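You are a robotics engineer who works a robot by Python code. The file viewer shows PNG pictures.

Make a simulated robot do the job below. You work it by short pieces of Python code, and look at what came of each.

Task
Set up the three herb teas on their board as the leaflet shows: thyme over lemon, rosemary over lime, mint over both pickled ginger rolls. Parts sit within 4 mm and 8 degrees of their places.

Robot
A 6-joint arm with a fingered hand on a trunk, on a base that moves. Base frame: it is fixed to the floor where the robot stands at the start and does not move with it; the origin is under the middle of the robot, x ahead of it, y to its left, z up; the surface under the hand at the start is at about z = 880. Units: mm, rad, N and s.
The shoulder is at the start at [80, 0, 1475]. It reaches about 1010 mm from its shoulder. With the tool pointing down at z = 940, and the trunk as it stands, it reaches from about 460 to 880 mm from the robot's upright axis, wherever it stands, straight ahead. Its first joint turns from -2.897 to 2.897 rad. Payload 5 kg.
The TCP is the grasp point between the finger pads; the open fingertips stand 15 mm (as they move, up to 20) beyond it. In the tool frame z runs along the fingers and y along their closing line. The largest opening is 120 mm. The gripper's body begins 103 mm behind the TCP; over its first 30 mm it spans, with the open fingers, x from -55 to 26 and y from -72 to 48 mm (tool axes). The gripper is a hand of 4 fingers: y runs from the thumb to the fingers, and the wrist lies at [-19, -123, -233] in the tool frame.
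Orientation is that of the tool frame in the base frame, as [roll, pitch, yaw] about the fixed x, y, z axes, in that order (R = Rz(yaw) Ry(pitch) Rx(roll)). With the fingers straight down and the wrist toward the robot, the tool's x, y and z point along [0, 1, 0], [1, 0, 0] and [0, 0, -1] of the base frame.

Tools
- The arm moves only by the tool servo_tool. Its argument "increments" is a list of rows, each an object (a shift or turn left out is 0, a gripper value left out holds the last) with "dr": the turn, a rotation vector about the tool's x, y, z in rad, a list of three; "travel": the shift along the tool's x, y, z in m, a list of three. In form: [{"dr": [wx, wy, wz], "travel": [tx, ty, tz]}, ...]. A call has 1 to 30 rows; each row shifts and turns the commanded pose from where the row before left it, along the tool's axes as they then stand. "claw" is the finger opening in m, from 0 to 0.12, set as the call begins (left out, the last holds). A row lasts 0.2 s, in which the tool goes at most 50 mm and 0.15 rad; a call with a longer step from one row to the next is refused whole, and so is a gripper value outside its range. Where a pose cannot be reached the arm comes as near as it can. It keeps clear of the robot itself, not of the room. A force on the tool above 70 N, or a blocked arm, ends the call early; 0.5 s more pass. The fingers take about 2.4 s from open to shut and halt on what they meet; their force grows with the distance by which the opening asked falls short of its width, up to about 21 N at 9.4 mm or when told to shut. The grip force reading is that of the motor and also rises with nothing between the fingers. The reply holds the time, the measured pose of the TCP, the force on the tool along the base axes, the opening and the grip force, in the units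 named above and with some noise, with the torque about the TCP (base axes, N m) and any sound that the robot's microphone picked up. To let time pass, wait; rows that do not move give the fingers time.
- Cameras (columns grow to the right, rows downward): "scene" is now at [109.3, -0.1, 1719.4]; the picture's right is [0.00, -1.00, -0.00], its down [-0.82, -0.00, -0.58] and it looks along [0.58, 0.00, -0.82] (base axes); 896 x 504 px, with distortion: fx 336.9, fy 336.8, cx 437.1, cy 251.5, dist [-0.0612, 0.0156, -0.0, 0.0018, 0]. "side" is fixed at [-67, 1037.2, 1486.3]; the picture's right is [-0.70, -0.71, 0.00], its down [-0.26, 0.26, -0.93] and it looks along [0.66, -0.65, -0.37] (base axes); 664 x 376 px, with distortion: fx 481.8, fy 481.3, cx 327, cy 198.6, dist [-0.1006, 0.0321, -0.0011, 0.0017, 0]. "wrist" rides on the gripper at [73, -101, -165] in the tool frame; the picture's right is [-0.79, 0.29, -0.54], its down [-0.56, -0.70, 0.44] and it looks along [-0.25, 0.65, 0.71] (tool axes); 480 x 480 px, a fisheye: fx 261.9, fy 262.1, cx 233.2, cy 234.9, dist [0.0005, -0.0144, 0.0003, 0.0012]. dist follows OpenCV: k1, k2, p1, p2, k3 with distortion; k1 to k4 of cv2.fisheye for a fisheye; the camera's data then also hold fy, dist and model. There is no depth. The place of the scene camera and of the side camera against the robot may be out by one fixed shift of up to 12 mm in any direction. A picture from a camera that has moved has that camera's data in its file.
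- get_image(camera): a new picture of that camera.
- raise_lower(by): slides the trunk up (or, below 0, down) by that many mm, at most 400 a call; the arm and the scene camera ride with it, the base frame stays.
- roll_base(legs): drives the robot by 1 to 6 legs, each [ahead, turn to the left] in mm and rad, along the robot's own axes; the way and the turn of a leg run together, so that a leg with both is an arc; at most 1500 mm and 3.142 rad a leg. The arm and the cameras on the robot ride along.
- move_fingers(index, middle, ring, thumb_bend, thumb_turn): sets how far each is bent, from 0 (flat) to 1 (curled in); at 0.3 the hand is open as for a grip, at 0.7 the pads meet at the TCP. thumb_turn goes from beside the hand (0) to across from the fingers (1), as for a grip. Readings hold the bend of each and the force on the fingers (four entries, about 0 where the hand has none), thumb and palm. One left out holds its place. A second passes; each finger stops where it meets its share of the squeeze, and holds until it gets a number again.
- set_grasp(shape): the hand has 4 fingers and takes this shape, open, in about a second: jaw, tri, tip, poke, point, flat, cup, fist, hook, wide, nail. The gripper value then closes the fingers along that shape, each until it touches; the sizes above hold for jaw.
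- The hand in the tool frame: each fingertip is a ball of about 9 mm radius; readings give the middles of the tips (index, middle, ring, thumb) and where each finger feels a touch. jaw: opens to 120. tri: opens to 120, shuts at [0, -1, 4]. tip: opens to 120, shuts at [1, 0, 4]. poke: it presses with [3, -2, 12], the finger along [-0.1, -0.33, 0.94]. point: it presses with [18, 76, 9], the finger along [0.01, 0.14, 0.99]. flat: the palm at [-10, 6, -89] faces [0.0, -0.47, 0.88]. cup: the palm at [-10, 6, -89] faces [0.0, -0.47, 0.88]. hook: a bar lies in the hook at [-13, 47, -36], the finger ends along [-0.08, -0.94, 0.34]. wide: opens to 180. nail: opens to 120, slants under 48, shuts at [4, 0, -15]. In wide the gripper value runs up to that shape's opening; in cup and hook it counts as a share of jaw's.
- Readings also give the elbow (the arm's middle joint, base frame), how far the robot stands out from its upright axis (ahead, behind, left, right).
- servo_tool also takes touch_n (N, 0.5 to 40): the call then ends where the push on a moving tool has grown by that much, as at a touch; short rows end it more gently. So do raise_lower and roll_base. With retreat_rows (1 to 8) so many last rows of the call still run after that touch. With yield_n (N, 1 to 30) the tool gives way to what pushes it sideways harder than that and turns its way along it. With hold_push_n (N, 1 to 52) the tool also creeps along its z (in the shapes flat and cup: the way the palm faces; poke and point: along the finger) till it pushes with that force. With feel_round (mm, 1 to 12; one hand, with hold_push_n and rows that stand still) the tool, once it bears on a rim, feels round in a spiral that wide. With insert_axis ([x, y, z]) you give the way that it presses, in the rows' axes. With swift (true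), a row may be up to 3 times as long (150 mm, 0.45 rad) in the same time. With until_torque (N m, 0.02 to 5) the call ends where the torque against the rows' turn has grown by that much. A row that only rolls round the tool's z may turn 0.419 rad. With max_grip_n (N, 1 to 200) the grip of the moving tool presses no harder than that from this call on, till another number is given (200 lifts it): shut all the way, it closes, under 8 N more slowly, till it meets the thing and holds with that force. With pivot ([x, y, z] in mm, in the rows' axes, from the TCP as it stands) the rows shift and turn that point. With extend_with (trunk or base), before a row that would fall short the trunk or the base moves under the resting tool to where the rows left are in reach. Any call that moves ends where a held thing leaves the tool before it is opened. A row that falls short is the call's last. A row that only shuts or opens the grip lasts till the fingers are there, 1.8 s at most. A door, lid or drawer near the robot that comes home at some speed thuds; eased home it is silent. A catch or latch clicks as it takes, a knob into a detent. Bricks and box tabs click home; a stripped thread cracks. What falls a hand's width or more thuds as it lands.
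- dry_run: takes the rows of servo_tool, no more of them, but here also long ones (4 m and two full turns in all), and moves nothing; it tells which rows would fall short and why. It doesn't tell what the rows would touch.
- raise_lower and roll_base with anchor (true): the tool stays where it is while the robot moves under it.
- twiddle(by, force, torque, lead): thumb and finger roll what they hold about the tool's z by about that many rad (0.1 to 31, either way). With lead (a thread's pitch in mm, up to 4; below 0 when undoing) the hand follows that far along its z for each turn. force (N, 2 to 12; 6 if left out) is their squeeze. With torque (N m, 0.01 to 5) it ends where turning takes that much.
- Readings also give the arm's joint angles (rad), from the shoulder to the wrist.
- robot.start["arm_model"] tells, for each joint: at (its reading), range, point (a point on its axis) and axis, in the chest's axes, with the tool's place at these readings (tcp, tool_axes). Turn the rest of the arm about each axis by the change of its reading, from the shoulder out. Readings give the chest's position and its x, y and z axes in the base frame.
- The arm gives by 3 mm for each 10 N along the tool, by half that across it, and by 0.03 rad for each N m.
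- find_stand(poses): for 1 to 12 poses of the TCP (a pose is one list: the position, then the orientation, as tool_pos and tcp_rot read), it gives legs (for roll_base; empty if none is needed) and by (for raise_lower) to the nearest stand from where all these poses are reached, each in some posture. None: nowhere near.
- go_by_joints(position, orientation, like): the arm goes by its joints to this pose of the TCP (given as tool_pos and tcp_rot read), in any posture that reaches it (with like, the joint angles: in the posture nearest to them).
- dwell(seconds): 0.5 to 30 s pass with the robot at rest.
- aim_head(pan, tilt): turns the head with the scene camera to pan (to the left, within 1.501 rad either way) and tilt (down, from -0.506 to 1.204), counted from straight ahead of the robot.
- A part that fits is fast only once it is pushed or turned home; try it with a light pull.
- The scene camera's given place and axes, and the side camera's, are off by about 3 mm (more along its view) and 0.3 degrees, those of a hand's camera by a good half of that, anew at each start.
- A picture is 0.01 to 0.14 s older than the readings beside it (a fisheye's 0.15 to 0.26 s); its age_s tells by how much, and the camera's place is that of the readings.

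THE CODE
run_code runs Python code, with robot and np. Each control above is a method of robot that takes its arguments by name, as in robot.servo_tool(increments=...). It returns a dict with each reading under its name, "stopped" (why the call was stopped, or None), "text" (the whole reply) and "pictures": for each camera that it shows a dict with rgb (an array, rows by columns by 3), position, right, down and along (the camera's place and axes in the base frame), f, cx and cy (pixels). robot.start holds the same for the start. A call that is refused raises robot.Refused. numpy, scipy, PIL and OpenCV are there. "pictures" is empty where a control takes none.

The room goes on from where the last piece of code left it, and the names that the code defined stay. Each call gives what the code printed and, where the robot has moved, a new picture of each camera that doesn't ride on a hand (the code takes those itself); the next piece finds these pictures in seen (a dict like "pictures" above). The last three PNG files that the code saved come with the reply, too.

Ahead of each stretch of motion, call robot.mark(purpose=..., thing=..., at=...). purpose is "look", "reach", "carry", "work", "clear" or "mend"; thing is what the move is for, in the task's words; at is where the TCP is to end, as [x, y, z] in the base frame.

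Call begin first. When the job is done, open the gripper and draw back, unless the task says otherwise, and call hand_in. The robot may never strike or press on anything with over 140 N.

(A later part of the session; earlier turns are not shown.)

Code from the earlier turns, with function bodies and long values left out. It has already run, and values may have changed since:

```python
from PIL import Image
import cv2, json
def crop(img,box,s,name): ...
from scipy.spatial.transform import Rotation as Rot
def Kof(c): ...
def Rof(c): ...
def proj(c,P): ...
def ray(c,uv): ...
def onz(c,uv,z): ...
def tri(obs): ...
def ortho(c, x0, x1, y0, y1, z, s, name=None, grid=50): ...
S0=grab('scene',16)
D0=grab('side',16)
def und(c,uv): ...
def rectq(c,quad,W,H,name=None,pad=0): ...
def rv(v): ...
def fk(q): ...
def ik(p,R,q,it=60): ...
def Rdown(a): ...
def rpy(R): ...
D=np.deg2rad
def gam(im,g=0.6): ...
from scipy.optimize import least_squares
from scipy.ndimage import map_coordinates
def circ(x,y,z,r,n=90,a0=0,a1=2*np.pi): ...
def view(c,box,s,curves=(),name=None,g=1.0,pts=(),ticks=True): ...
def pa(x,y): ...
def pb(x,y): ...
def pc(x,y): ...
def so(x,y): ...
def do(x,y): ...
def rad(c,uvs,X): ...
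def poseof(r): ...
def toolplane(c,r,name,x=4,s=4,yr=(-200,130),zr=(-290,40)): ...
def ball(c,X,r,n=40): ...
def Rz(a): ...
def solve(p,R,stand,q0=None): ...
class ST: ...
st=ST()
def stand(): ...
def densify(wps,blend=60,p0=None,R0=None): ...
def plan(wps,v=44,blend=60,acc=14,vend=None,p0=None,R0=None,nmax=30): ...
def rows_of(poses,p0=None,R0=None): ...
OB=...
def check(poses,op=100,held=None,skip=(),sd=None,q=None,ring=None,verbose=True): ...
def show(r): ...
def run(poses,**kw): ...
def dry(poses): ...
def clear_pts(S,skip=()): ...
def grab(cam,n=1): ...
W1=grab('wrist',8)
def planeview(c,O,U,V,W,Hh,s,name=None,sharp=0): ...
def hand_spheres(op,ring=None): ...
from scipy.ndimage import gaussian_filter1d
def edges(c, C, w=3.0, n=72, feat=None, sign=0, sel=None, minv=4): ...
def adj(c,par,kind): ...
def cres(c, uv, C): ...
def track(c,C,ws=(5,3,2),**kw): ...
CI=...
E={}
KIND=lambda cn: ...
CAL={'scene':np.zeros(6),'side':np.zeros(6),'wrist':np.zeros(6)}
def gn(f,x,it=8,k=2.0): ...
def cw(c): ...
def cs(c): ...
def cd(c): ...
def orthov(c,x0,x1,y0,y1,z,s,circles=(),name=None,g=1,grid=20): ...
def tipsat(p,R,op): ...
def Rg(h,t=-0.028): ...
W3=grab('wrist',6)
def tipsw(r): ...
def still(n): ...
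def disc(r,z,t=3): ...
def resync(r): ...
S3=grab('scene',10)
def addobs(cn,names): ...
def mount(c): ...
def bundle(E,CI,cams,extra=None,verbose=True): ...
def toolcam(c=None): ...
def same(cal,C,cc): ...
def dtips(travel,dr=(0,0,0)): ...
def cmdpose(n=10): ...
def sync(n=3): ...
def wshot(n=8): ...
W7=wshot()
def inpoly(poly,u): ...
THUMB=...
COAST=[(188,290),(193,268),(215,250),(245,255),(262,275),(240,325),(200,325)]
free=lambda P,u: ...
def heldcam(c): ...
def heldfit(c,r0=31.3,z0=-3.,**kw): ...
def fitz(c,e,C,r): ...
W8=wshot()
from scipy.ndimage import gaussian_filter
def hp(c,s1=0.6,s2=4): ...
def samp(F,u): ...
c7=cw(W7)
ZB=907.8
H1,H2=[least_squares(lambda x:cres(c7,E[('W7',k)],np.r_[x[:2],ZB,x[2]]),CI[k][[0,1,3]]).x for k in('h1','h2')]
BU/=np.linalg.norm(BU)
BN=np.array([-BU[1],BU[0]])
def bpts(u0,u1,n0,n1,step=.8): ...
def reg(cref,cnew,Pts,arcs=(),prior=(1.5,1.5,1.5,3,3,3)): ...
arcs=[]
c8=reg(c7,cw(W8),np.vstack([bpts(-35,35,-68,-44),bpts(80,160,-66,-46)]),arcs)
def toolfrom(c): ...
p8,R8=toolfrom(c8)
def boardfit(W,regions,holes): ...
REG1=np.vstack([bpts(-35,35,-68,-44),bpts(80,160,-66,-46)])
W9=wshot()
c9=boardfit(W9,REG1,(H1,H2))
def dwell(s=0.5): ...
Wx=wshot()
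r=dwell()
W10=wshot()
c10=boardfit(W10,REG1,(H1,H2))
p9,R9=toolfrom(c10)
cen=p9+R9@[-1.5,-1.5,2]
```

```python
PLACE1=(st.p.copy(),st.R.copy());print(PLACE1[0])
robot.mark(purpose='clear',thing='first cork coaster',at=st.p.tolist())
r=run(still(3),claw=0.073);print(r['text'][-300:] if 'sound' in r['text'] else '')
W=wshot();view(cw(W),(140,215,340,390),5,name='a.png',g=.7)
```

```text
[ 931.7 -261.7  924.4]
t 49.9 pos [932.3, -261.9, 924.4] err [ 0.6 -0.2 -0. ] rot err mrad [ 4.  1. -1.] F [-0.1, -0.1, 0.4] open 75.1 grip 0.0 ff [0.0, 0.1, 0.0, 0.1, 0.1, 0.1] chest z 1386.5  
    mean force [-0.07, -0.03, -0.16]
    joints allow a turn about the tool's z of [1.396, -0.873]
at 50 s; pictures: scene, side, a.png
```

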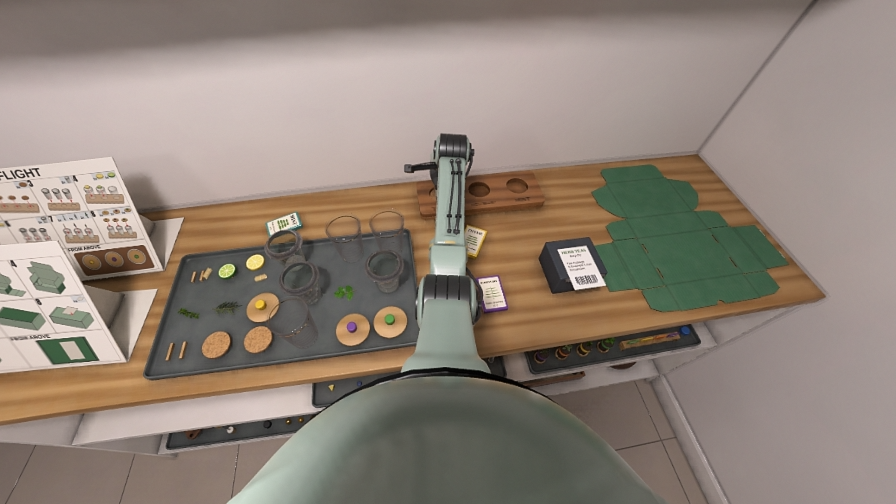

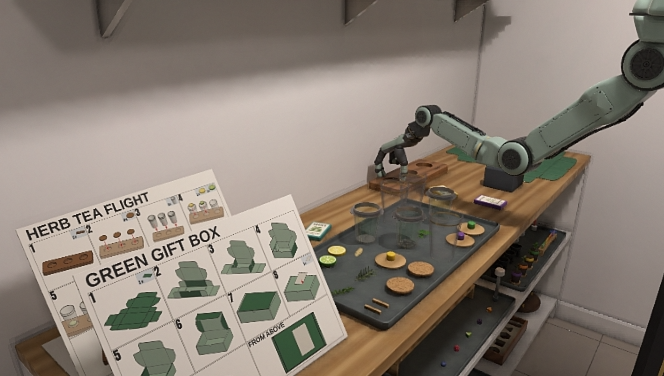

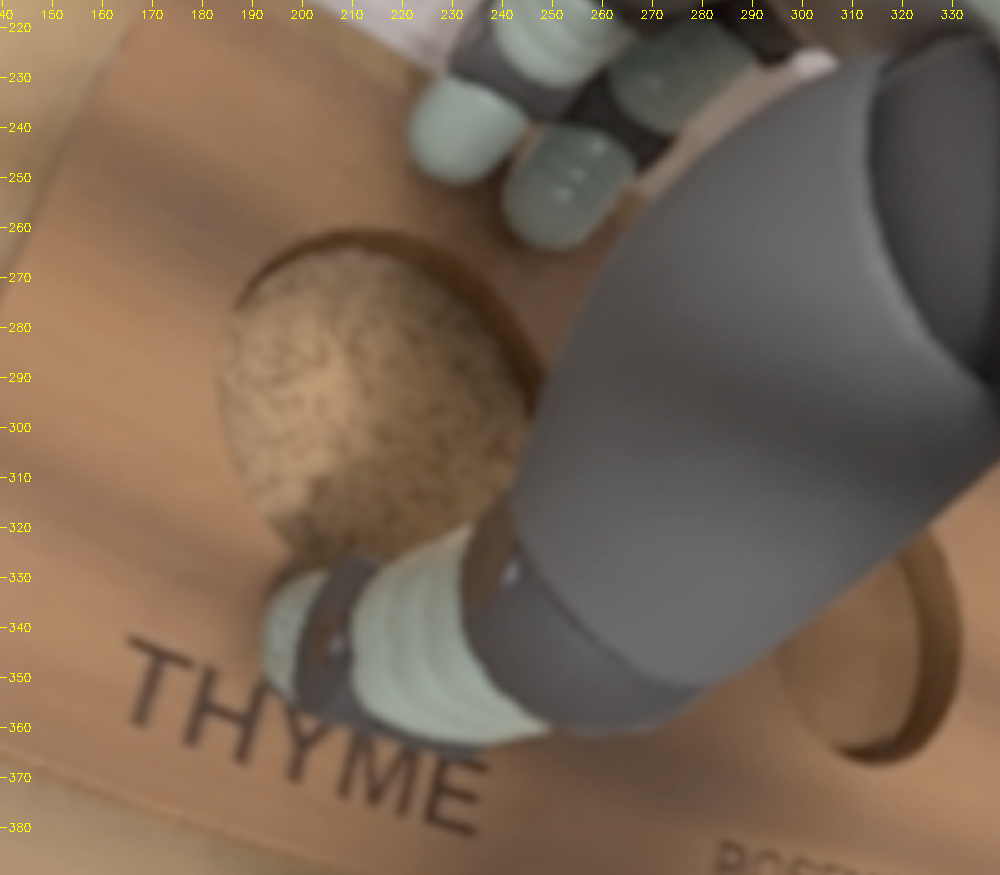

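```python
def go(P,pause=0,**kw):
    P=list(P)+[P[-1]]*pause
    while len(P)>30:
        r=run(P[:30],**kw);P=P[30:]
        if r['stopped']: return r
    return run(P,**kw)
def show(r):
    p,R=poseof(r)
    ex={k:r[k] for k in r if k not in robot.start and k not in('taken',) and not k.startswith('joints allow')}
    print('t',r['time_s'],'pos',r['tool_pos'],'err',(p-st.p).round(1),'F',r['contact_force'],'open',r['opening'],'grip',r['gripper_force'],'ff',r['finger forces'],'cz',r['chest position'][2],('STOP '+str(r['stopped'])) if r['stopped'] else '',ex or '')
T=np.array([488.4,266,902.2])
robot.mark(purpose='reach',thing='second cork coaster',at=T.tolist())
P=plan([([925,-258,1040],Rg(0,0),70),([640,120,1045],Rg(32,0),150),(T+[0,0,95],Rg(50,0),70),(T,Rg(50,0))],v=46,acc=15,vend=8)
check(P,op=75);dry(P)
```

```text
23 rows; ik err 0.0 q4 1.16..2.03 q6 -1.81..-1.24 q2min 0.26 dqmax 0.13 | near: {'hand-g2': (34, 8), 'hand-g3': (33, 6), 'hand-wall': (17, 0), 'hand-top': (8, 22)}
every row is in reach
fingertips at the last pose, as now bent (base frame): [[510.0, 309.0, 898.0], [526.0, 294.0, 898.0], [508.0, 238.0, 969.0], [458.0, 230.0, 899.0]]
at 50 s; pictures: scene, side
```

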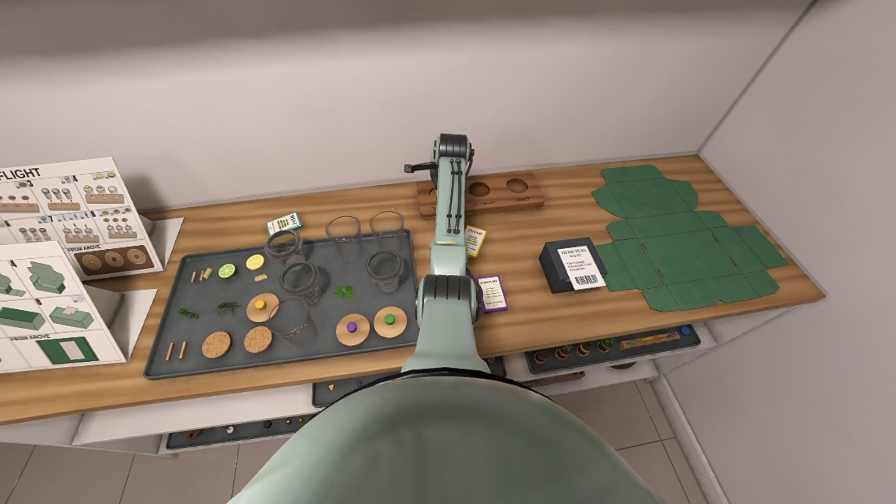

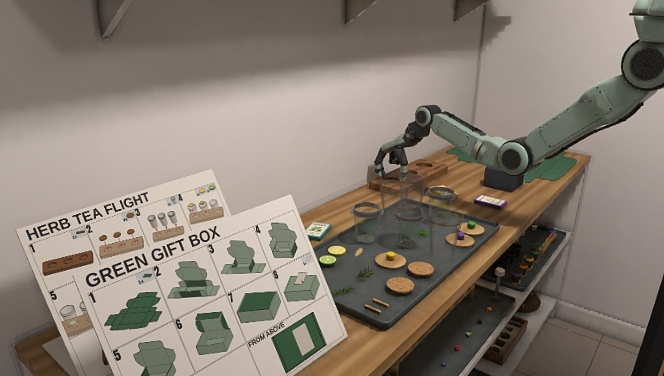

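```python
r=go(P,pause=1)
W=wshot();W11=W
e,C=track(cw(W),CI['c2'],feat=[1,0,0],sign=1,sel=lambda P,u:not inpoly(THUMB,u));print(C,len(e),W['tool'][0])
hc=heldcam(W);e,C=track(hc,[-1,-1,-2,31.3],feat=[1,0,0],sign=1,sel=lambda P,u:not inpoly(THUMB,u));print('in hand frame',C)
view(W,(150,200,320,380),4,name='a.png',pts=e,g=.7)
```

```text
t 54.9 pos [487.8, 266.2, 900.9] err [-0.6  0.2 -1.3] F [-0.4, 0.7, 1.0] open 75.1 grip 0.0 ff [0.0, 0.0, 0.0, 0.0, 0.1, 0.0] cz 1386.5  
[486.  263.6 899.6  31.1] 34 [488.1 266.3 901.4]
in hand frame [-3.3 -0.2 -2.  31.1]
at 55 s; pictures: scene, side, a.png
```

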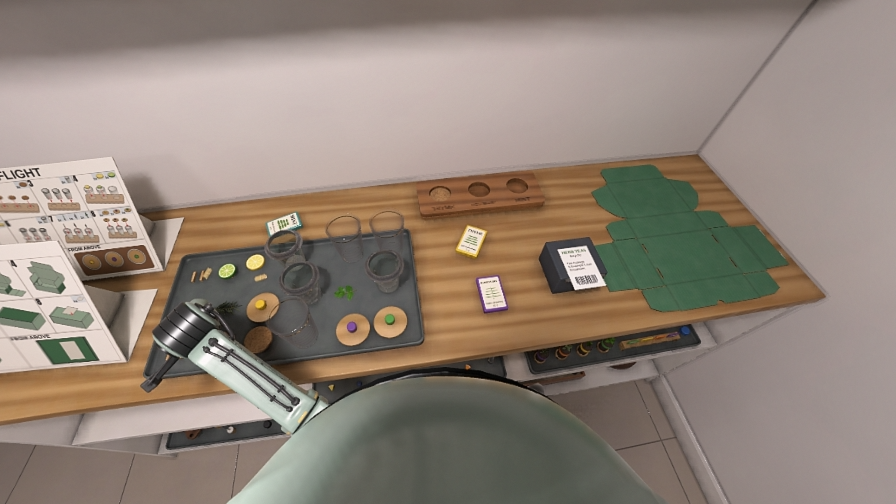

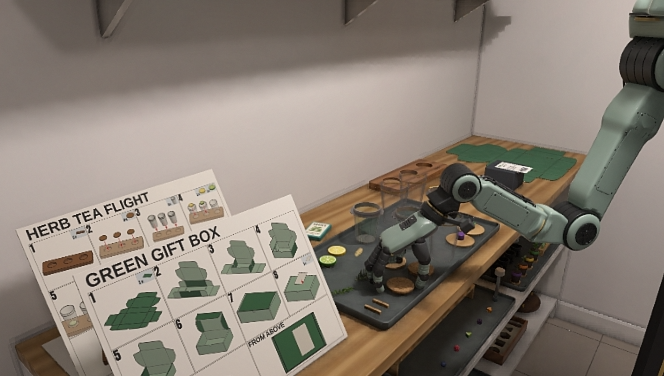

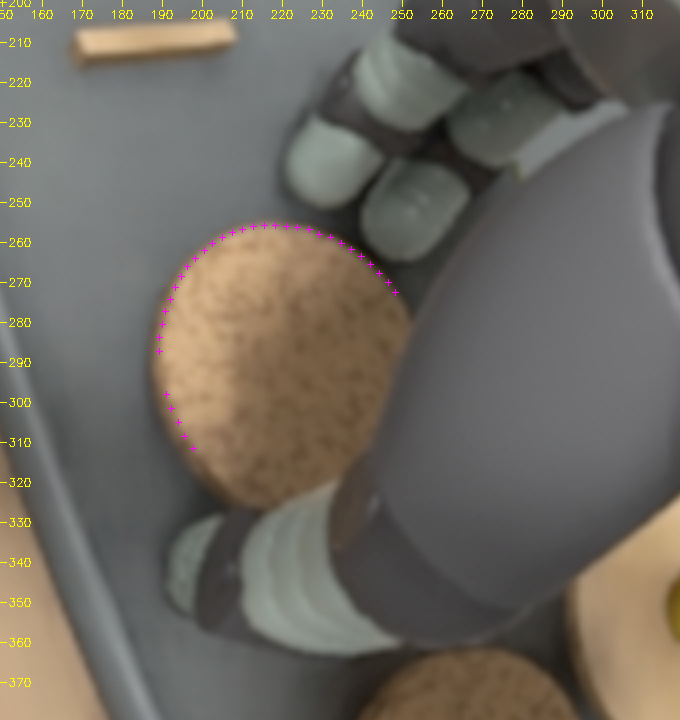

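```python
def heldreg(Wref,Cref,Wnew):
    a_=heldcam(Wref);b_=heldcam(Wnew);g=np.arange(-27,27,.7);X,Y=np.meshgrid(g,g);k=np.hypot(X,Y)<26
    L=np.c_[X[k],Y[k],np.zeros(k.sum())];C=np.array(Cref[:3],float)
    ok=np.array([cv2.pointPolygonTest(np.array(THUMB,np.float32),(float(u[0]),float(u[1])),True)<-4 for u in proj(a_,L+C)]);L=L[ok]
    best=None
    F=hp(Wnew,.6,2);a=samp(hp(Wref,.6,2),proj(a_,L+C));a=np.clip(a,-2*a.std(),2*a.std())
    for dx in np.arange(-4,4.1,.8):
        for dy in np.arange(-4,4.1,.8):
            for yw in(-.08,-.04,0,.04,.08):
                n=np.corrcoef(a,samp(F,proj(b_,L@Rz(yw).T+C+[dx,dy,0])))[0,1]
                if best is None or n>best[0]: best=(n,dx,dy,yw)
    def f(x):
        b=samp(F,proj(b_,L@rv(x[3:]/1000).T+C+x[:3]));b=np.clip(b,-2*b.std(),2*b.std());b=b*a.std()/b.std()
        return np.r_[(a-b)/a.std()*np.sqrt(600/len(a))*1.5,x/np.array([5,5,1,20,20,100])]
    x,r,sd=gn(f,[best[1],best[2],0,0,0,best[3]*1000],it=12)
    print('held: ncc0 %.2f'%best[0],'shift',x,'sd',sd,'centre',C+x[:3]);return C+x[:3]
C11=C.copy()
r=run(still(3),claw=0.05,max_grip_n=6)
assert 50<r['opening']<60 and r['gripper_force']>4
# commanded TCP for a well: same relation as for the first well
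def wellT(Hh,hd,off=(-1.5,-1.5),z=924.4):
    o=Rz(D(hd))[:2,:2]@np.array(off)
    return np.r_[Hh[:2]+(PLACE1[0][:2]+[-1.5,-1.5]-H1[:2])-o,z]
T2=wellT(H2,-8);print(T2)
robot.mark(purpose='carry',thing='second cork coaster to the rosemary well',at=T2.tolist())
P=plan([(st.p+[0,0,95],None,60),([640,120,1045],Rg(32,0),150),([900,-330,1045],Rg(-6,0),100),(T2+[0,0,45],Rg(-8,0),30),(T2+[0,0,5],Rg(-8,0))],v=46,acc=11,vend=8)
check(P,op=58,held=disc(32,8))
r=go(P,pause=1);print(r['fingertips'])
W12=wshot();cen=heldreg(W11,C11,W12)
REG2=np.vstack([bpts(-35,35,-68,-44),bpts(80,160,-66,-46)])
c=boardfit(W12,REG2,(H1,H2));p_,R_=toolfrom(c);cw_=p_+R_@Rdown(0).T@cen;print(p_,st.p,'offset',cw_[:2]-H2[:2])
view(c,(90,200,330,400),4,[circ(H1[0],H1[1],ZB,H1[2],n=60),circ(H2[0],H2[1],ZB,H2[2],n=60),circ(*cw_,31.3,n=60)],name='a.png',g=.7)
```

```text
t 56.6 pos [487.8, 266.1, 901.1] err [-0.6  0.1 -1.1] F [-0.2, 0.4, -0.4] open 55.7 grip 6.3 ff [2.3, 3.0, 0.0, 0.1, 5.4, 0.0] cz 1386.5  {'mean force': [-0.09, -0.06, 0.04], 'touch': [[9.2, 29.3, 5.6], [-7.8, 28.4, 4.5], None, [0.1, -32.1, 2.7]]}
[ 944.4 -379.   924.4]
25 rows; ik err 0.0 q4 0.97..2.04 q6 -1.83..-1.13 q2min 0.27 dqmax 0.15 | near: {'hand-g2': (34, 10), 'hand-wall': (19, 24), 'hand-top': (19, 0), 'held-top': (22, 0)}
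t 62.1 pos [946.2, -379.1, 930.0] err [ 1.8 -0.1  0.6] F [-0.4, -0.2, -0.3] open 54.7 grip 5.8 ff [2.8, 3.1, 0.0, 0.0, 5.5, 0.1] cz 1386.5  {'touch': [[7.9, 29.5, 5.0], [-8.2, 29.2, 4.8], None, [-0.6, -32.0, 2.8]]}
[[10.1, 35.0, 4.9], [-11.3, 35.8, 3.6], [-33.5, -4.6, -78.5], [-0.1, -40.5, 3.4]]
held: ncc0 0.81 shift [  1.7   0.    1.2 -18.8  -2.1  -3.8] sd [0.3 0.2 0.5 6.3 5.7 2.5] centre [-1.6 -0.2 -0.8]
reg [-0.3  0.  -0.9  3.  -0.7  3. ] sd [0.2 0.3 0.2 1.3 1.2 0.8] ncc 0.95
reg [ 0.  -0.7 -0.4  0.5 -4.6  0.1] sd [0.2 0.2 0.1 1.  1.2 0.5] ncc 0.95
[ 946.  -378.1  930.2] [ 944.4 -379.   929.4] offset [1.5 0.6]
at 62 s; pictures: scene, side, a.png
```

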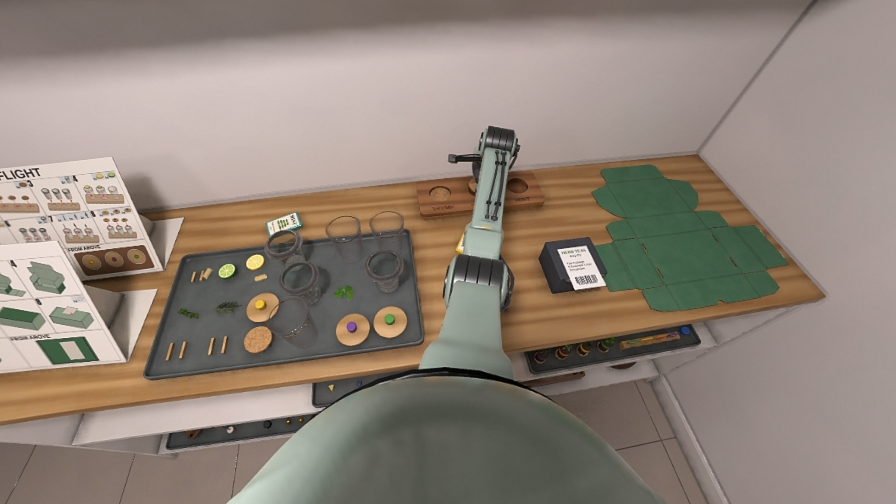

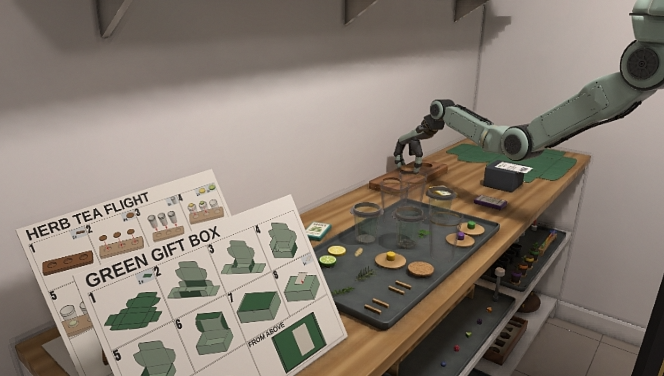

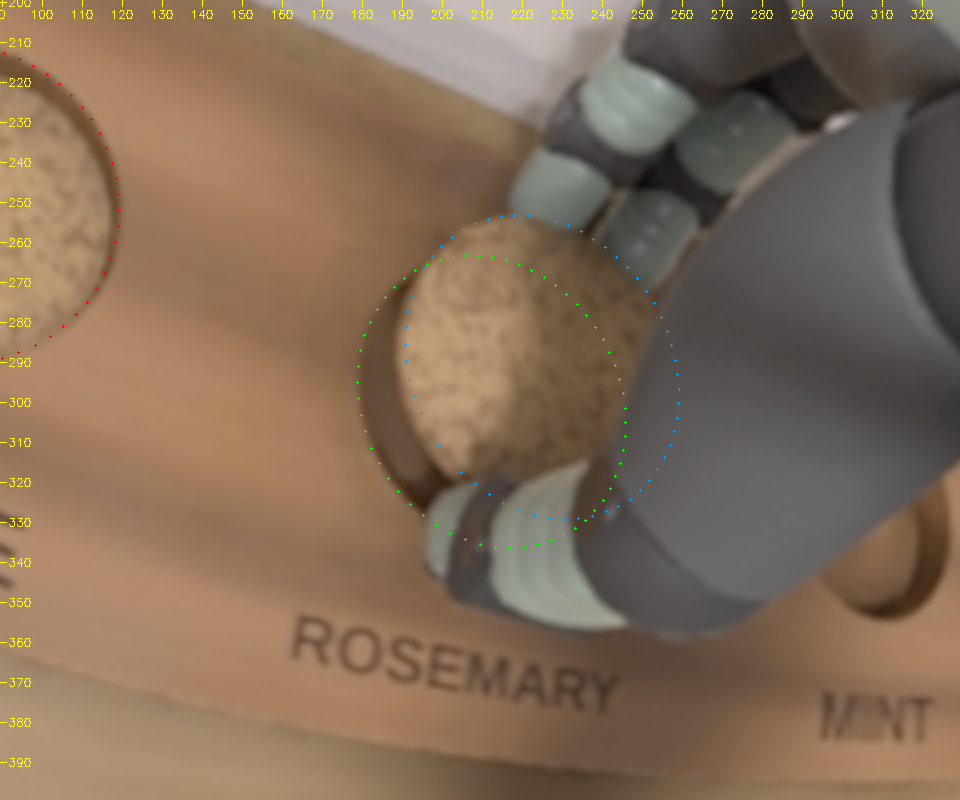

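```python
def heldedge(W,z=-2):
    hc,e1=heldfit(W);s=least_squares(lambda x:cres(hc,e1,np.r_[x[:2],z,31.3]),[0,0.],loss='soft_l1',f_scale=.3);return s.x
print(heldedge(W12),heldedge(W10),heldedge(W11))
e,C3=track(heldcam(W3),[-1,-1,-3.2,31.3],feat=[1,0,0],sign=1,sel=lambda P,u:not inpoly(THUMB,u));print(C3)
heldreg(W3,C3,W10)
a=view(heldcam(W10),(175,240,270,335),6,[circ(-1.5,-1.5,-2,31.3,60)],g=.7);b=view(heldcam(W12),(175,240,270,335),6,[circ(-1.5,-1.5,-2,31.3,60),circ(*cen,31.3,60)],g=.7)
Image.fromarray(np.hstack([a,b])).save('a.png')
```

```text
[-2.2  0.1] [-1.3 -1.4] [-4.   0.3]
[-2.2 -1.3 -3.2 31.9]
held: ncc0 0.78 shift [ -0.5  -0.6   3.2  -3.9 -19.5  15.1] sd [0.3 0.2 0.5 6.6 5.8 2.4] centre [-2.7 -2.  -0. ]
at 62 s; pictures: a.png
```

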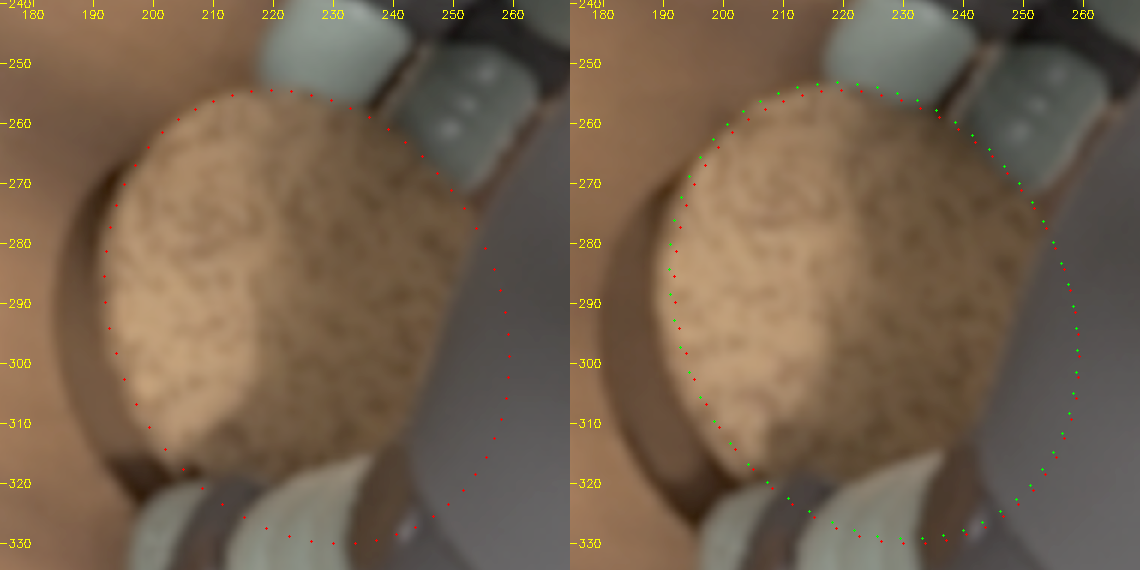

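```python
cen=np.array([-2.0,0.0,-1.5])
def welloff(W,Hh,holes,cen,regs=REG2):
    c=boardfit(W,regs,holes);p_,R_=toolfrom(c);cw_=p_+R_@Rdown(0).T@cen;print('tcp',p_,'cmd',st.p,'offset',cw_[:2]-Hh[:2]);return cw_[:2]-Hh[:2],p_,c
r=go([(st.p+[-1.1,-0.85,-5.5],st.R)],pause=2)
W13=wshot();off,p_,c13=welloff(W13,H2,(H1,H2),cen)
if np.linalg.norm(off)<0.7:
    PLACE2=(st.p.copy(),st.R.copy(),p_)
    robot.mark(purpose='clear',thing='second cork coaster',at=st.p.tolist())
    r=run(still(2),claw=0.073)
    W14=wshot();view(cw(W14),(60,200,350,400),3.5,name='a.png',g=.7)
```

```text
t 62.8 pos [944.1, -378.3, 924.3] err [0.8 1.6 0.4] F [0.9, 1.1, 0.4] open 54.7 grip 6.0 ff [2.9, 3.1, 0.0, 0.0, 5.5, 0.0] cz 1386.5  {'mean force': [-0.23, 0.06, 0.04], 'touch': [[8.1, 29.0, 4.6], [-7.4, 28.9, 4.7], None, [0.3, -32.2, 3.8]]}
reg [-0.5  0.5  0.1  2.5 -1.1  2.9] sd [0.3 0.3 0.2 1.7 1.4 1. ] ncc 0.95
reg [-0.2 -0.2  0.6  0.1 -4.7  0.3] sd [0.2 0.2 0.1 0.9 1.1 0.5] ncc 0.95
tcp [ 944.3 -377.3  923.7] cmd [ 943.3 -379.9  923.9] offset [-0.5  1.6]
at 63 s; pictures: scene, side
```

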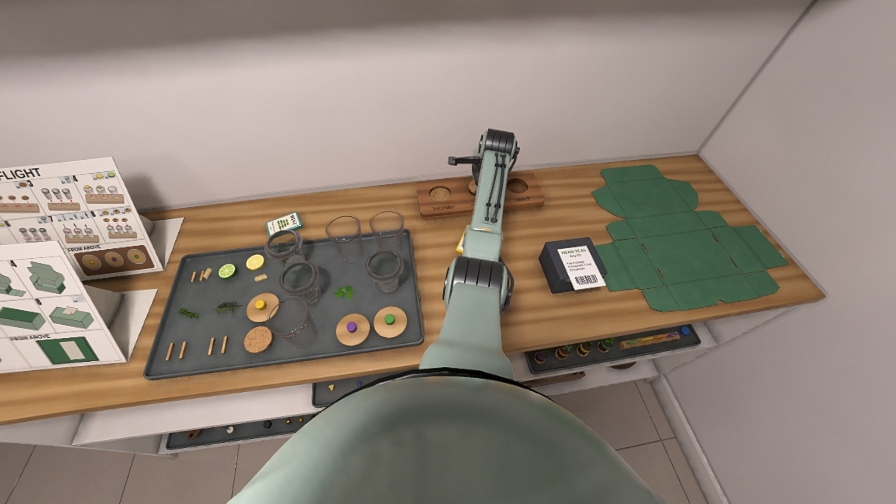

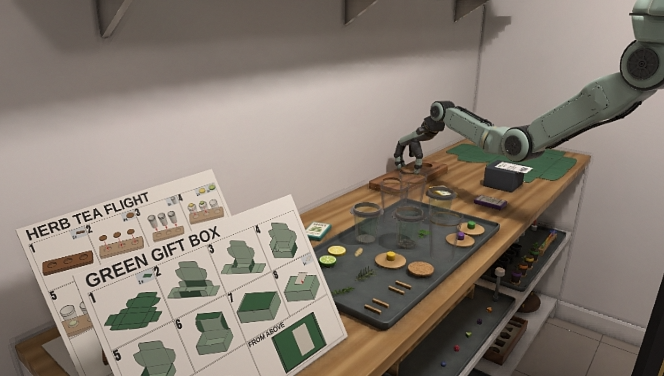

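```python
r=go([(st.p+[0.4,-1.6,0.2],st.R)],pause=2)
W13=wshot();off,p_,c13=welloff(W13,H2,(H1,H2),cen)
if np.linalg.norm(off)<0.8:
    PLACE2=(st.p.copy(),st.R.copy(),p_)
    robot.mark(purpose='clear',thing='second cork coaster',at=st.p.tolist())
    r=run(still(2),claw=0.073)
    W14=wshot();view(cw(W14),(60,200,350,400),3.5,name='a.png',g=.7)
```

```text
t 63.4 pos [944.1, -381.3, 923.6] err [ 0.4  0.2 -0.5] F [0.2, -0.3, -0.2] open 54.7 grip 5.5 ff [2.8, 3.2, 0.1, 0.1, 5.4, 0.0] cz 1386.5  {'mean force': [-0.1, -0.23, -0.32], 'touch': [[8.3, 28.9, 5.6], [-9.2, 29.4, 4.6], None, [0.3, -32.5, 3.6]]}
reg [-1.2 -0.  -0.   3.6 -2.4  2.8] sd [0.2 0.3 0.2 1.4 1.3 0.9] ncc 0.95
reg [-0.9 -0.6  0.4  1.6 -6.2  0.3] sd [0.2 0.2 0.1 0.9 1.2 0.5] ncc 0.95
tcp [ 944.4 -379.4  923. ] cmd [ 943.7 -381.5  924.1] offset [-0.4 -0.5]
t 65.0 pos [944.1, -381.3, 923.6] err [ 0.4  0.2 -0.5] F [0.5, 0.2, 0.0] open 75.9 grip 0.0 ff [0.0, 0.1, 0.0, 0.1, 0.0, 0.0] cz 1386.5  {'mean force': [0.07, 0.18, 0.21]}
at 65 s; pictures: scene, side, a.png
```

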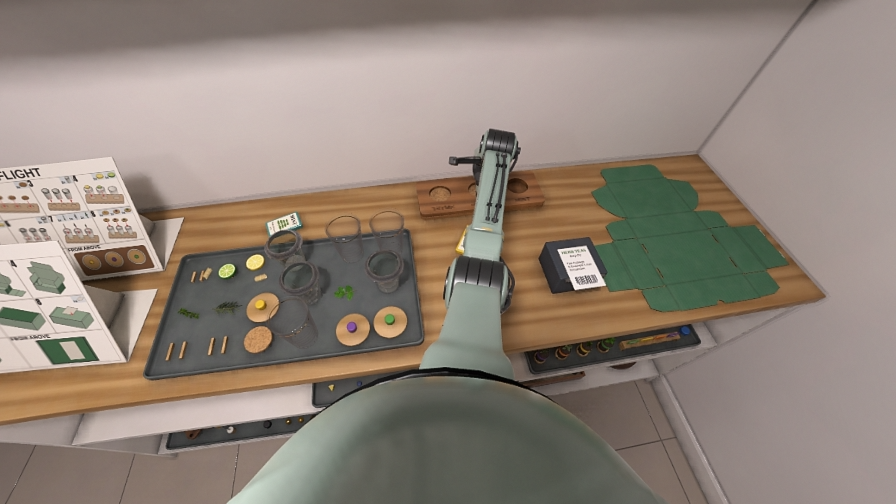

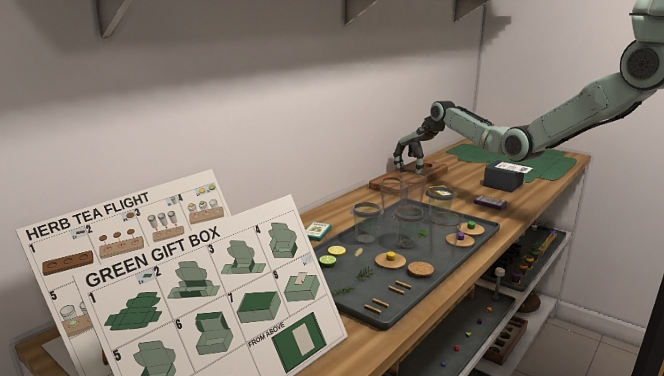

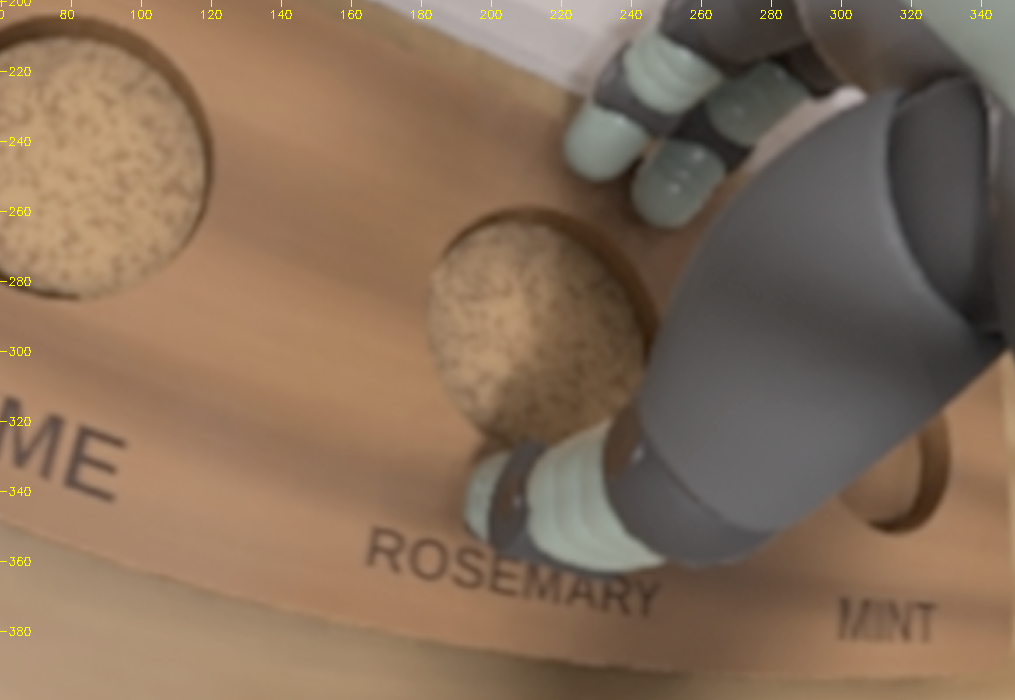

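```python
H3=np.r_[2*H2[:2]-H1[:2],32.35]
e=edges(c13,np.r_[H3[:2],ZB,H3[2]],2.5,120,feat=[1,0,0],sign=-1,sel=free,minv=4)
s=least_squares(lambda x:cres(c13,e,np.r_[x,ZB,32.35]),H3[:2],loss='soft_l1',f_scale=.3);print(len(e),H3,s.x)
OB.update({'g1':(505,64,42,997),'g2':(733,-21,42,997),'g3':(745,-126,42,997),'i1':(710,130,45,983),'i2':(612,72,45,983),'i3':(638,-121,45,983)})
T=np.array([498.2,171.2,902.4])
robot.mark(purpose='reach',thing='third cork coaster',at=T.tolist())
P=plan([([935,-370,1040],Rg(-6,0),70),([660,90,1045],Rg(35,0),150),([520,190,1025],Rg(62,0),60),(T+[0,0,50],Rg(64,0),30),(T,Rg(64,0))],v=46,acc=15,vend=8)
check(P,op=75)
```

```text
52 [ 955.4 -495.7   32.4] [ 955.4 -493.5]
24 rows; ik err 0.0 q4 1.00..2.10 q6 -1.83..-1.16 q2min 0.12 dqmax 0.15 | near: {'hand-g1': (19, 21), 'hand-g2': (33, 11), 'hand-g3': (33, 8), 'hand-wall': (17, 0), 'hand-top': (8, 23)}
at 65 s; pictures: none, as the robot has not moved
```

```python
r=go(P,pause=1)
W15=wshot()
hc=heldcam(W15);e,C15=track(hc,[-1,-1,-2,31.3],feat=[1,0,0],sign=1,sel=lambda P,u:not inpoly(THUMB,u));print('in hand frame',C15,len(e))
assert np.hypot(C15[0]+1.5,C15[1]+.5)<4 and max(r['finger forces'])<1.5
r=run(still(3),claw=0.05,max_grip_n=6)
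assert 50<r['opening']<60 and r['gripper_force']>4
T3=wellT(H3,-18,(-2,-0.5))+[-0.8,-0.5,0];print(T3)
robot.mark(purpose='carry',thing='third cork coaster to the mint well',at=T3.tolist())
P=plan([(st.p+[0,0,50],None,30),([520,190,1030],Rg(62,0),60),([660,90,1048],Rg(35,0),150),([880,-400,1045],Rg(-14,0),100),(T3+[0,0,45],Rg(-18,0),30),(T3+[0,0,4],Rg(-18,0))],v=46,acc=11,vend=8)
check(P,op=58,held=disc(32,8));d=robot.dry_run(increments=rows_of(P));print(d['text'][:300])
```

```text
t 70.2 pos [498.7, 171.1, 901.7] err [ 0.5 -0.1 -0.7] F [-0.1, 0.7, -0.2] open 76.0 grip 0.1 ff [0.0, 0.0, 0.1, 0.1, 0.1, 0.1] cz 1386.5  
in hand frame [-4.1 -0.2 -2.  30.9] 33
t 71.9 pos [498.8, 171.0, 902.0] err [ 0.6 -0.2 -0.4] F [0.9, -0.6, -0.3] open 55.4 grip 6.1 ff [2.7, 2.9, 0.0, 0.1, 5.6, 0.0] cz 1386.5  {'mean force': [-0.04, -0.18, -0.11], 'touch': [[10.2, 28.7, 4.4], [-9.3, 28.8, 5.0], None, [-0.2, -31.4, 3.8]]}
[ 956.5 -498.   924.4]
27 rows; ik err 0.0 q4 0.59..2.11 q6 -1.85..-0.94 q2min 0.14 dqmax 0.19 | near: {'hand-g1': (23, 0), 'hand-wall': (20, 26), 'hand-top': (19, 0), 'held-g1': (33, 0), 'held-top': (22, 0)}
every row is in reach
fingertips at the last pose, as now bent (base frame): [[995.0, -498.0, 924.0], [988.0, -519.0, 924.0], [939.0, -526.0, 1003.0], [919.0, -485.0, 925.0]]
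at 72 s; pictures: scene, side
```

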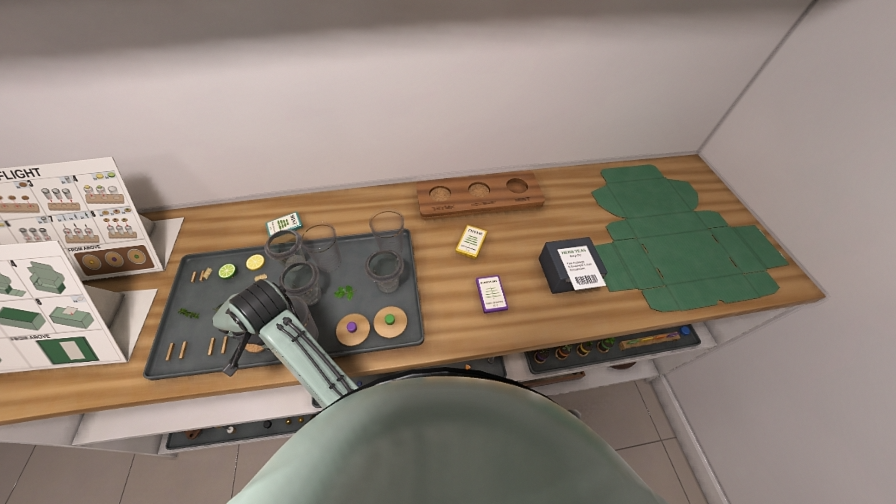

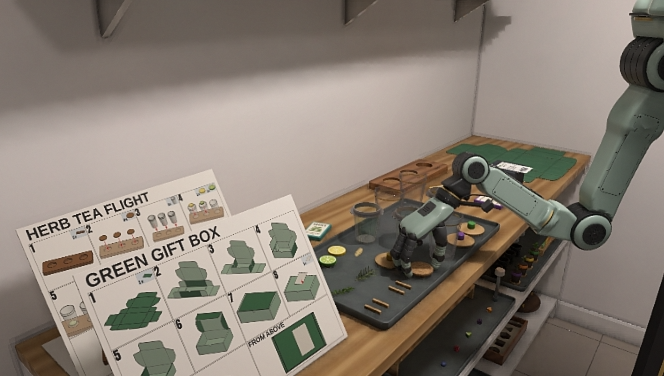

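```python
S4=grab('scene',12);D4=grab('side',12)
view(S4,(255,200,425,345),7,name='a.png',g=.8)
view(D4,(330,155,480,275),8,name='b.png',g=.8)
print(st.log[-2]['text'])
```

```text
time_s: 70.2
tool_pos: [498.7, 171.1, 901.7]
tcp_rot: [-3.141, 0.0, 2.689]
contact_force: [-0.1, 0.7, -0.2]
torque: [0.01, -0.01, 0.0]
opening: 76.0
gripper_force: 0.1
shape: tri
bend: [0.45, 0.46, 0.95, 0.44, 1.0]
finger forces: [0.0, 0.0, 0.1, 0.1, 0.1, 0.1]
fingertips: [[10.7, 45.7, 5.1], [-11.3, 46.3, 4.1], [-33.3, -7.2, -65.2], [-0.5, -47.0, 3.5]]
joint angles: [-0.833, 0.124, 0.0, 2.011, 0.199, -1.517, -0.281]
elbow: [244.6, -166.4, 989.9]
joints allow a turn about the tool's z of: [1.571, -1.222]
trunk travel left (down, up): [-665.0, 175.0]
robot x, y, heading: [98.3, -222.5, -0.046]
stands out: [445.0, 296.0, 491.0, 338.0]
chest position: [102.2, -224.5, 1386.5]
chest axes: [[0.9989, -0.0461, 0.0], [0.0461, 0.9989, -0.0002], [0.0, 0.0002, 1.0]]
head pan, tilt: [0.003, 0.958]
at 72 s; pictures: a.png, b.png
```

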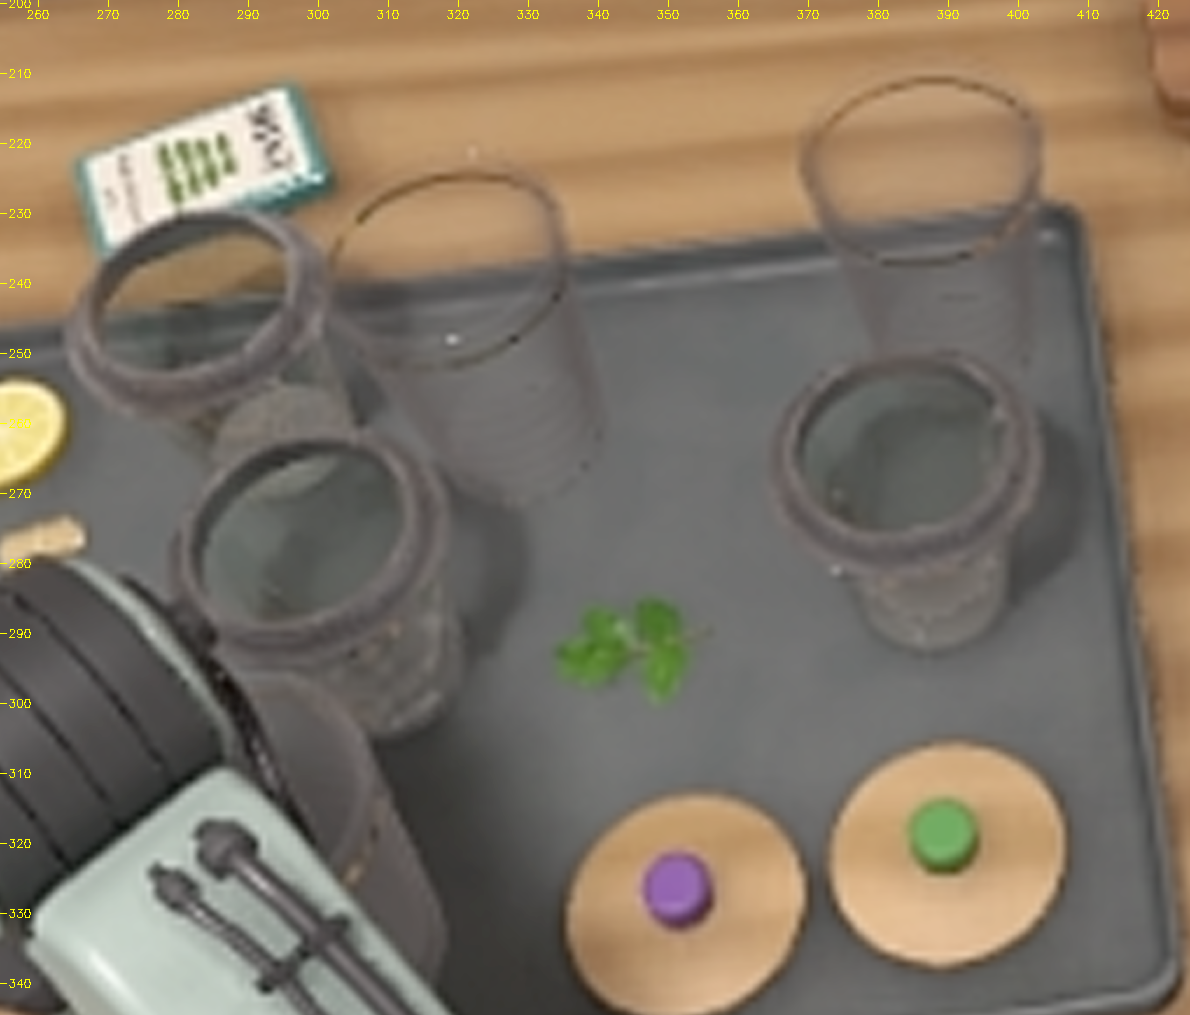

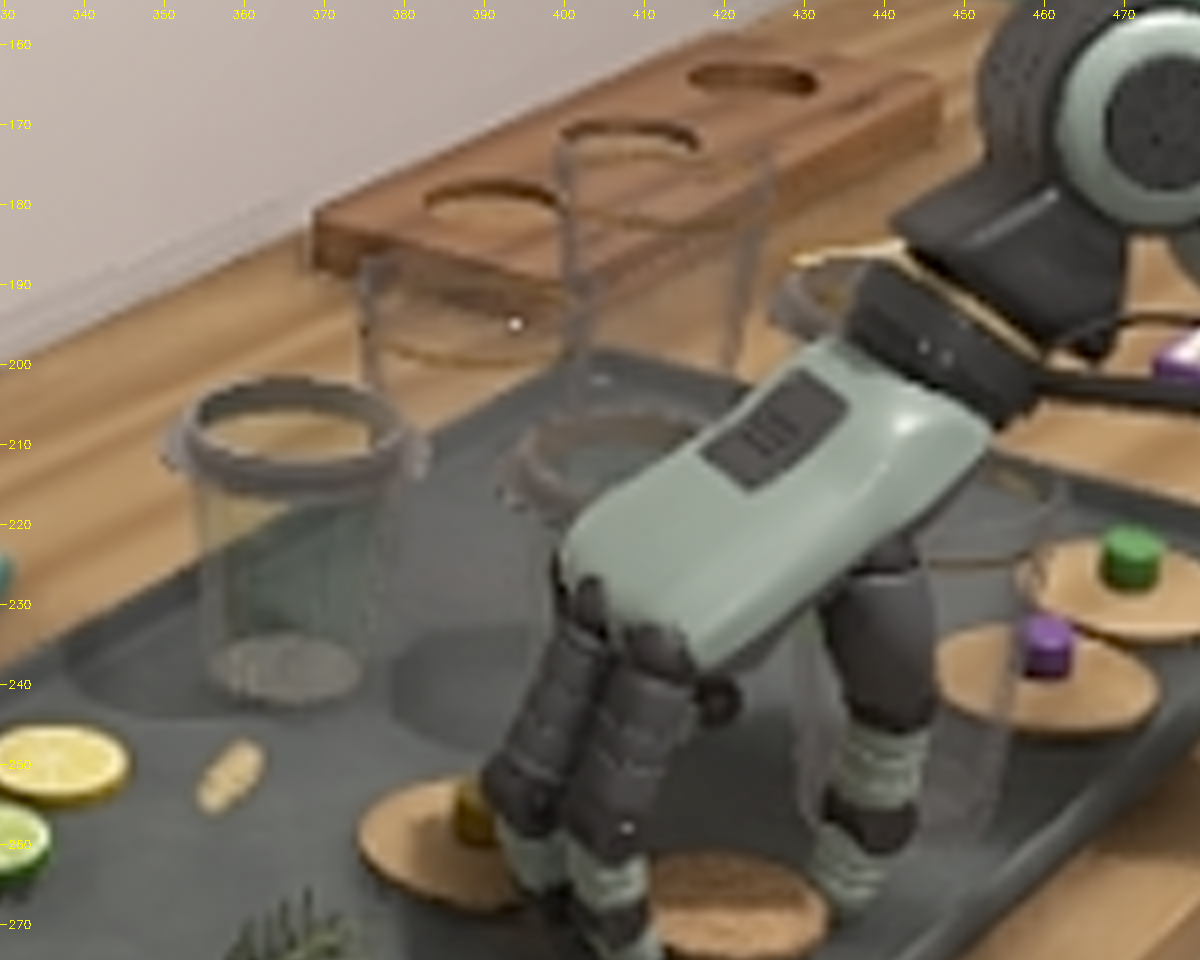

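```python
def a_(x,y): return (255+x/7-.5,200+y/7-.5)
def b_(x,y): return (330+x/8-.5,155+y/8-.5)
print(tri([(cs(S4),a_(448,270)),(cd(D4),b_(478,315))]),tri([(cs(S4),a_(920,170)),(cd(D4),b_(668,178))]))
def ridge(c,C,w=2.5,n=90,sel=None,minv=1.5):
    # dark thin line (glass rim)
    P=circ(*C,n=n);u=proj(c,P);t=np.roll(u,-1,0)-np.roll(u,1,0);t/=np.linalg.norm(t,axis=1)[:,None];nr=np.c_[t[:,1],-t[:,0]]
    F=c['rgb'].astype(float)@[.3,.45,.25];s=np.arange(-w-3,w+3.01,.1);out=[]
    for i in range(n):
        if sel is not None and not sel(P[i],u[i]): continue
        if not(6<u[i,0]<F.shape[1]-7 and 6<u[i,1]<F.shape[0]-7): continue
        pr=np.mean([map_coordinates(F,[(u[i,1]+s*nr[i,1]+k*t[i,1]),(u[i,0]+s*nr[i,0]+k*t[i,0])],order=1) for k in(-1,0,1)],0)
        g=gaussian_filter1d(pr,9,order=2)*100;j=np.argmax(g[30:-30])+30
        if g[j]<minv or j in(30,len(s)-31): continue
        out.append(u[i]+s[j]*nr[i])
    return np.array(out).reshape(-1,2)
def rimfit(cl,C,ws=(3,2,1.2),fixz=None,fixr=None,sel=None):
    C=np.array(C,float)
    for w in ws:
        es=[ridge(c,C,w,sel=sel) for c in cl]
        f=lambda x:np.concatenate([cres(c,e,x) for c,e in zip(cl,es) if len(e)]+[[(x[2]-(fixz or C[2]))*(5 if fixz else .05),(x[3]-(fixr or C[3]))*(10 if fixr else .3)]])
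        s=least_squares(f,C,loss='cauchy',f_scale=.3);C=s.x
    return C,es,float(np.median(np.abs(s.fun)))
for n,C0,cl in (('g2 new',[712,36,996,40.5],[cs(S4),cd(D4)]),('g2 old',[733,-21,996,40.5],[cs(S0),cd(D0),cw(W1)]),('g3 now',[745,-126,996,40.5],[cs(S4),cd(D4)]),('g3',[745,-126,996,40.5],[cs(S0),cs(S3),cd(D0)]),('g1',[507,64,996,40.5],[cs(S0),cs(S3),cd(D0)])):
    C,es,m=rimfit(cl,C0);print(n,C,[len(e) for e in es],round(m,2));CI[n]=C
a=view(cs(S4),(255,200,425,345),4,[circ(*CI['g2 new'],n=30),circ(CI['g2 new'][0],CI['g2 new'][1],886,30,n=30),circ(*CI['g3'],n=30)],g=.8)
dd=np.abs(S4['rgb'].astype(float)-S3['rgb']).sum(2);b=cv2.resize(np.clip(dd[200:345,255:425]*4,0,255).astype(np.uint8),None,fx=4,fy=4)
Image.fromarray(np.hstack([a,np.dstack([b]*3)])).save('a.png')
```

```text
(array([709.3,  35.4, 994.4]), [0.7, 0.7]) (array([ 744.2, -123.9,  997.6]), [0.8, 0.8])
g2 new [709.7  36.  993.4  41.1] [75, 52] 0.15
g2 old [739.4 -21.7 988.9  41.8] [79, 51, 69] 0.23
g3 now [ 743.6 -126.1 1000.8   38.6] [75, 38] 0.24
g3 [ 743.5 -124.7  998.6   39.8] [77, 70, 41] 0.3
g1 [508.8  65.  994.1  40.6] [74, 65, 45] 0.2
at 72 s; pictures: a.png
```

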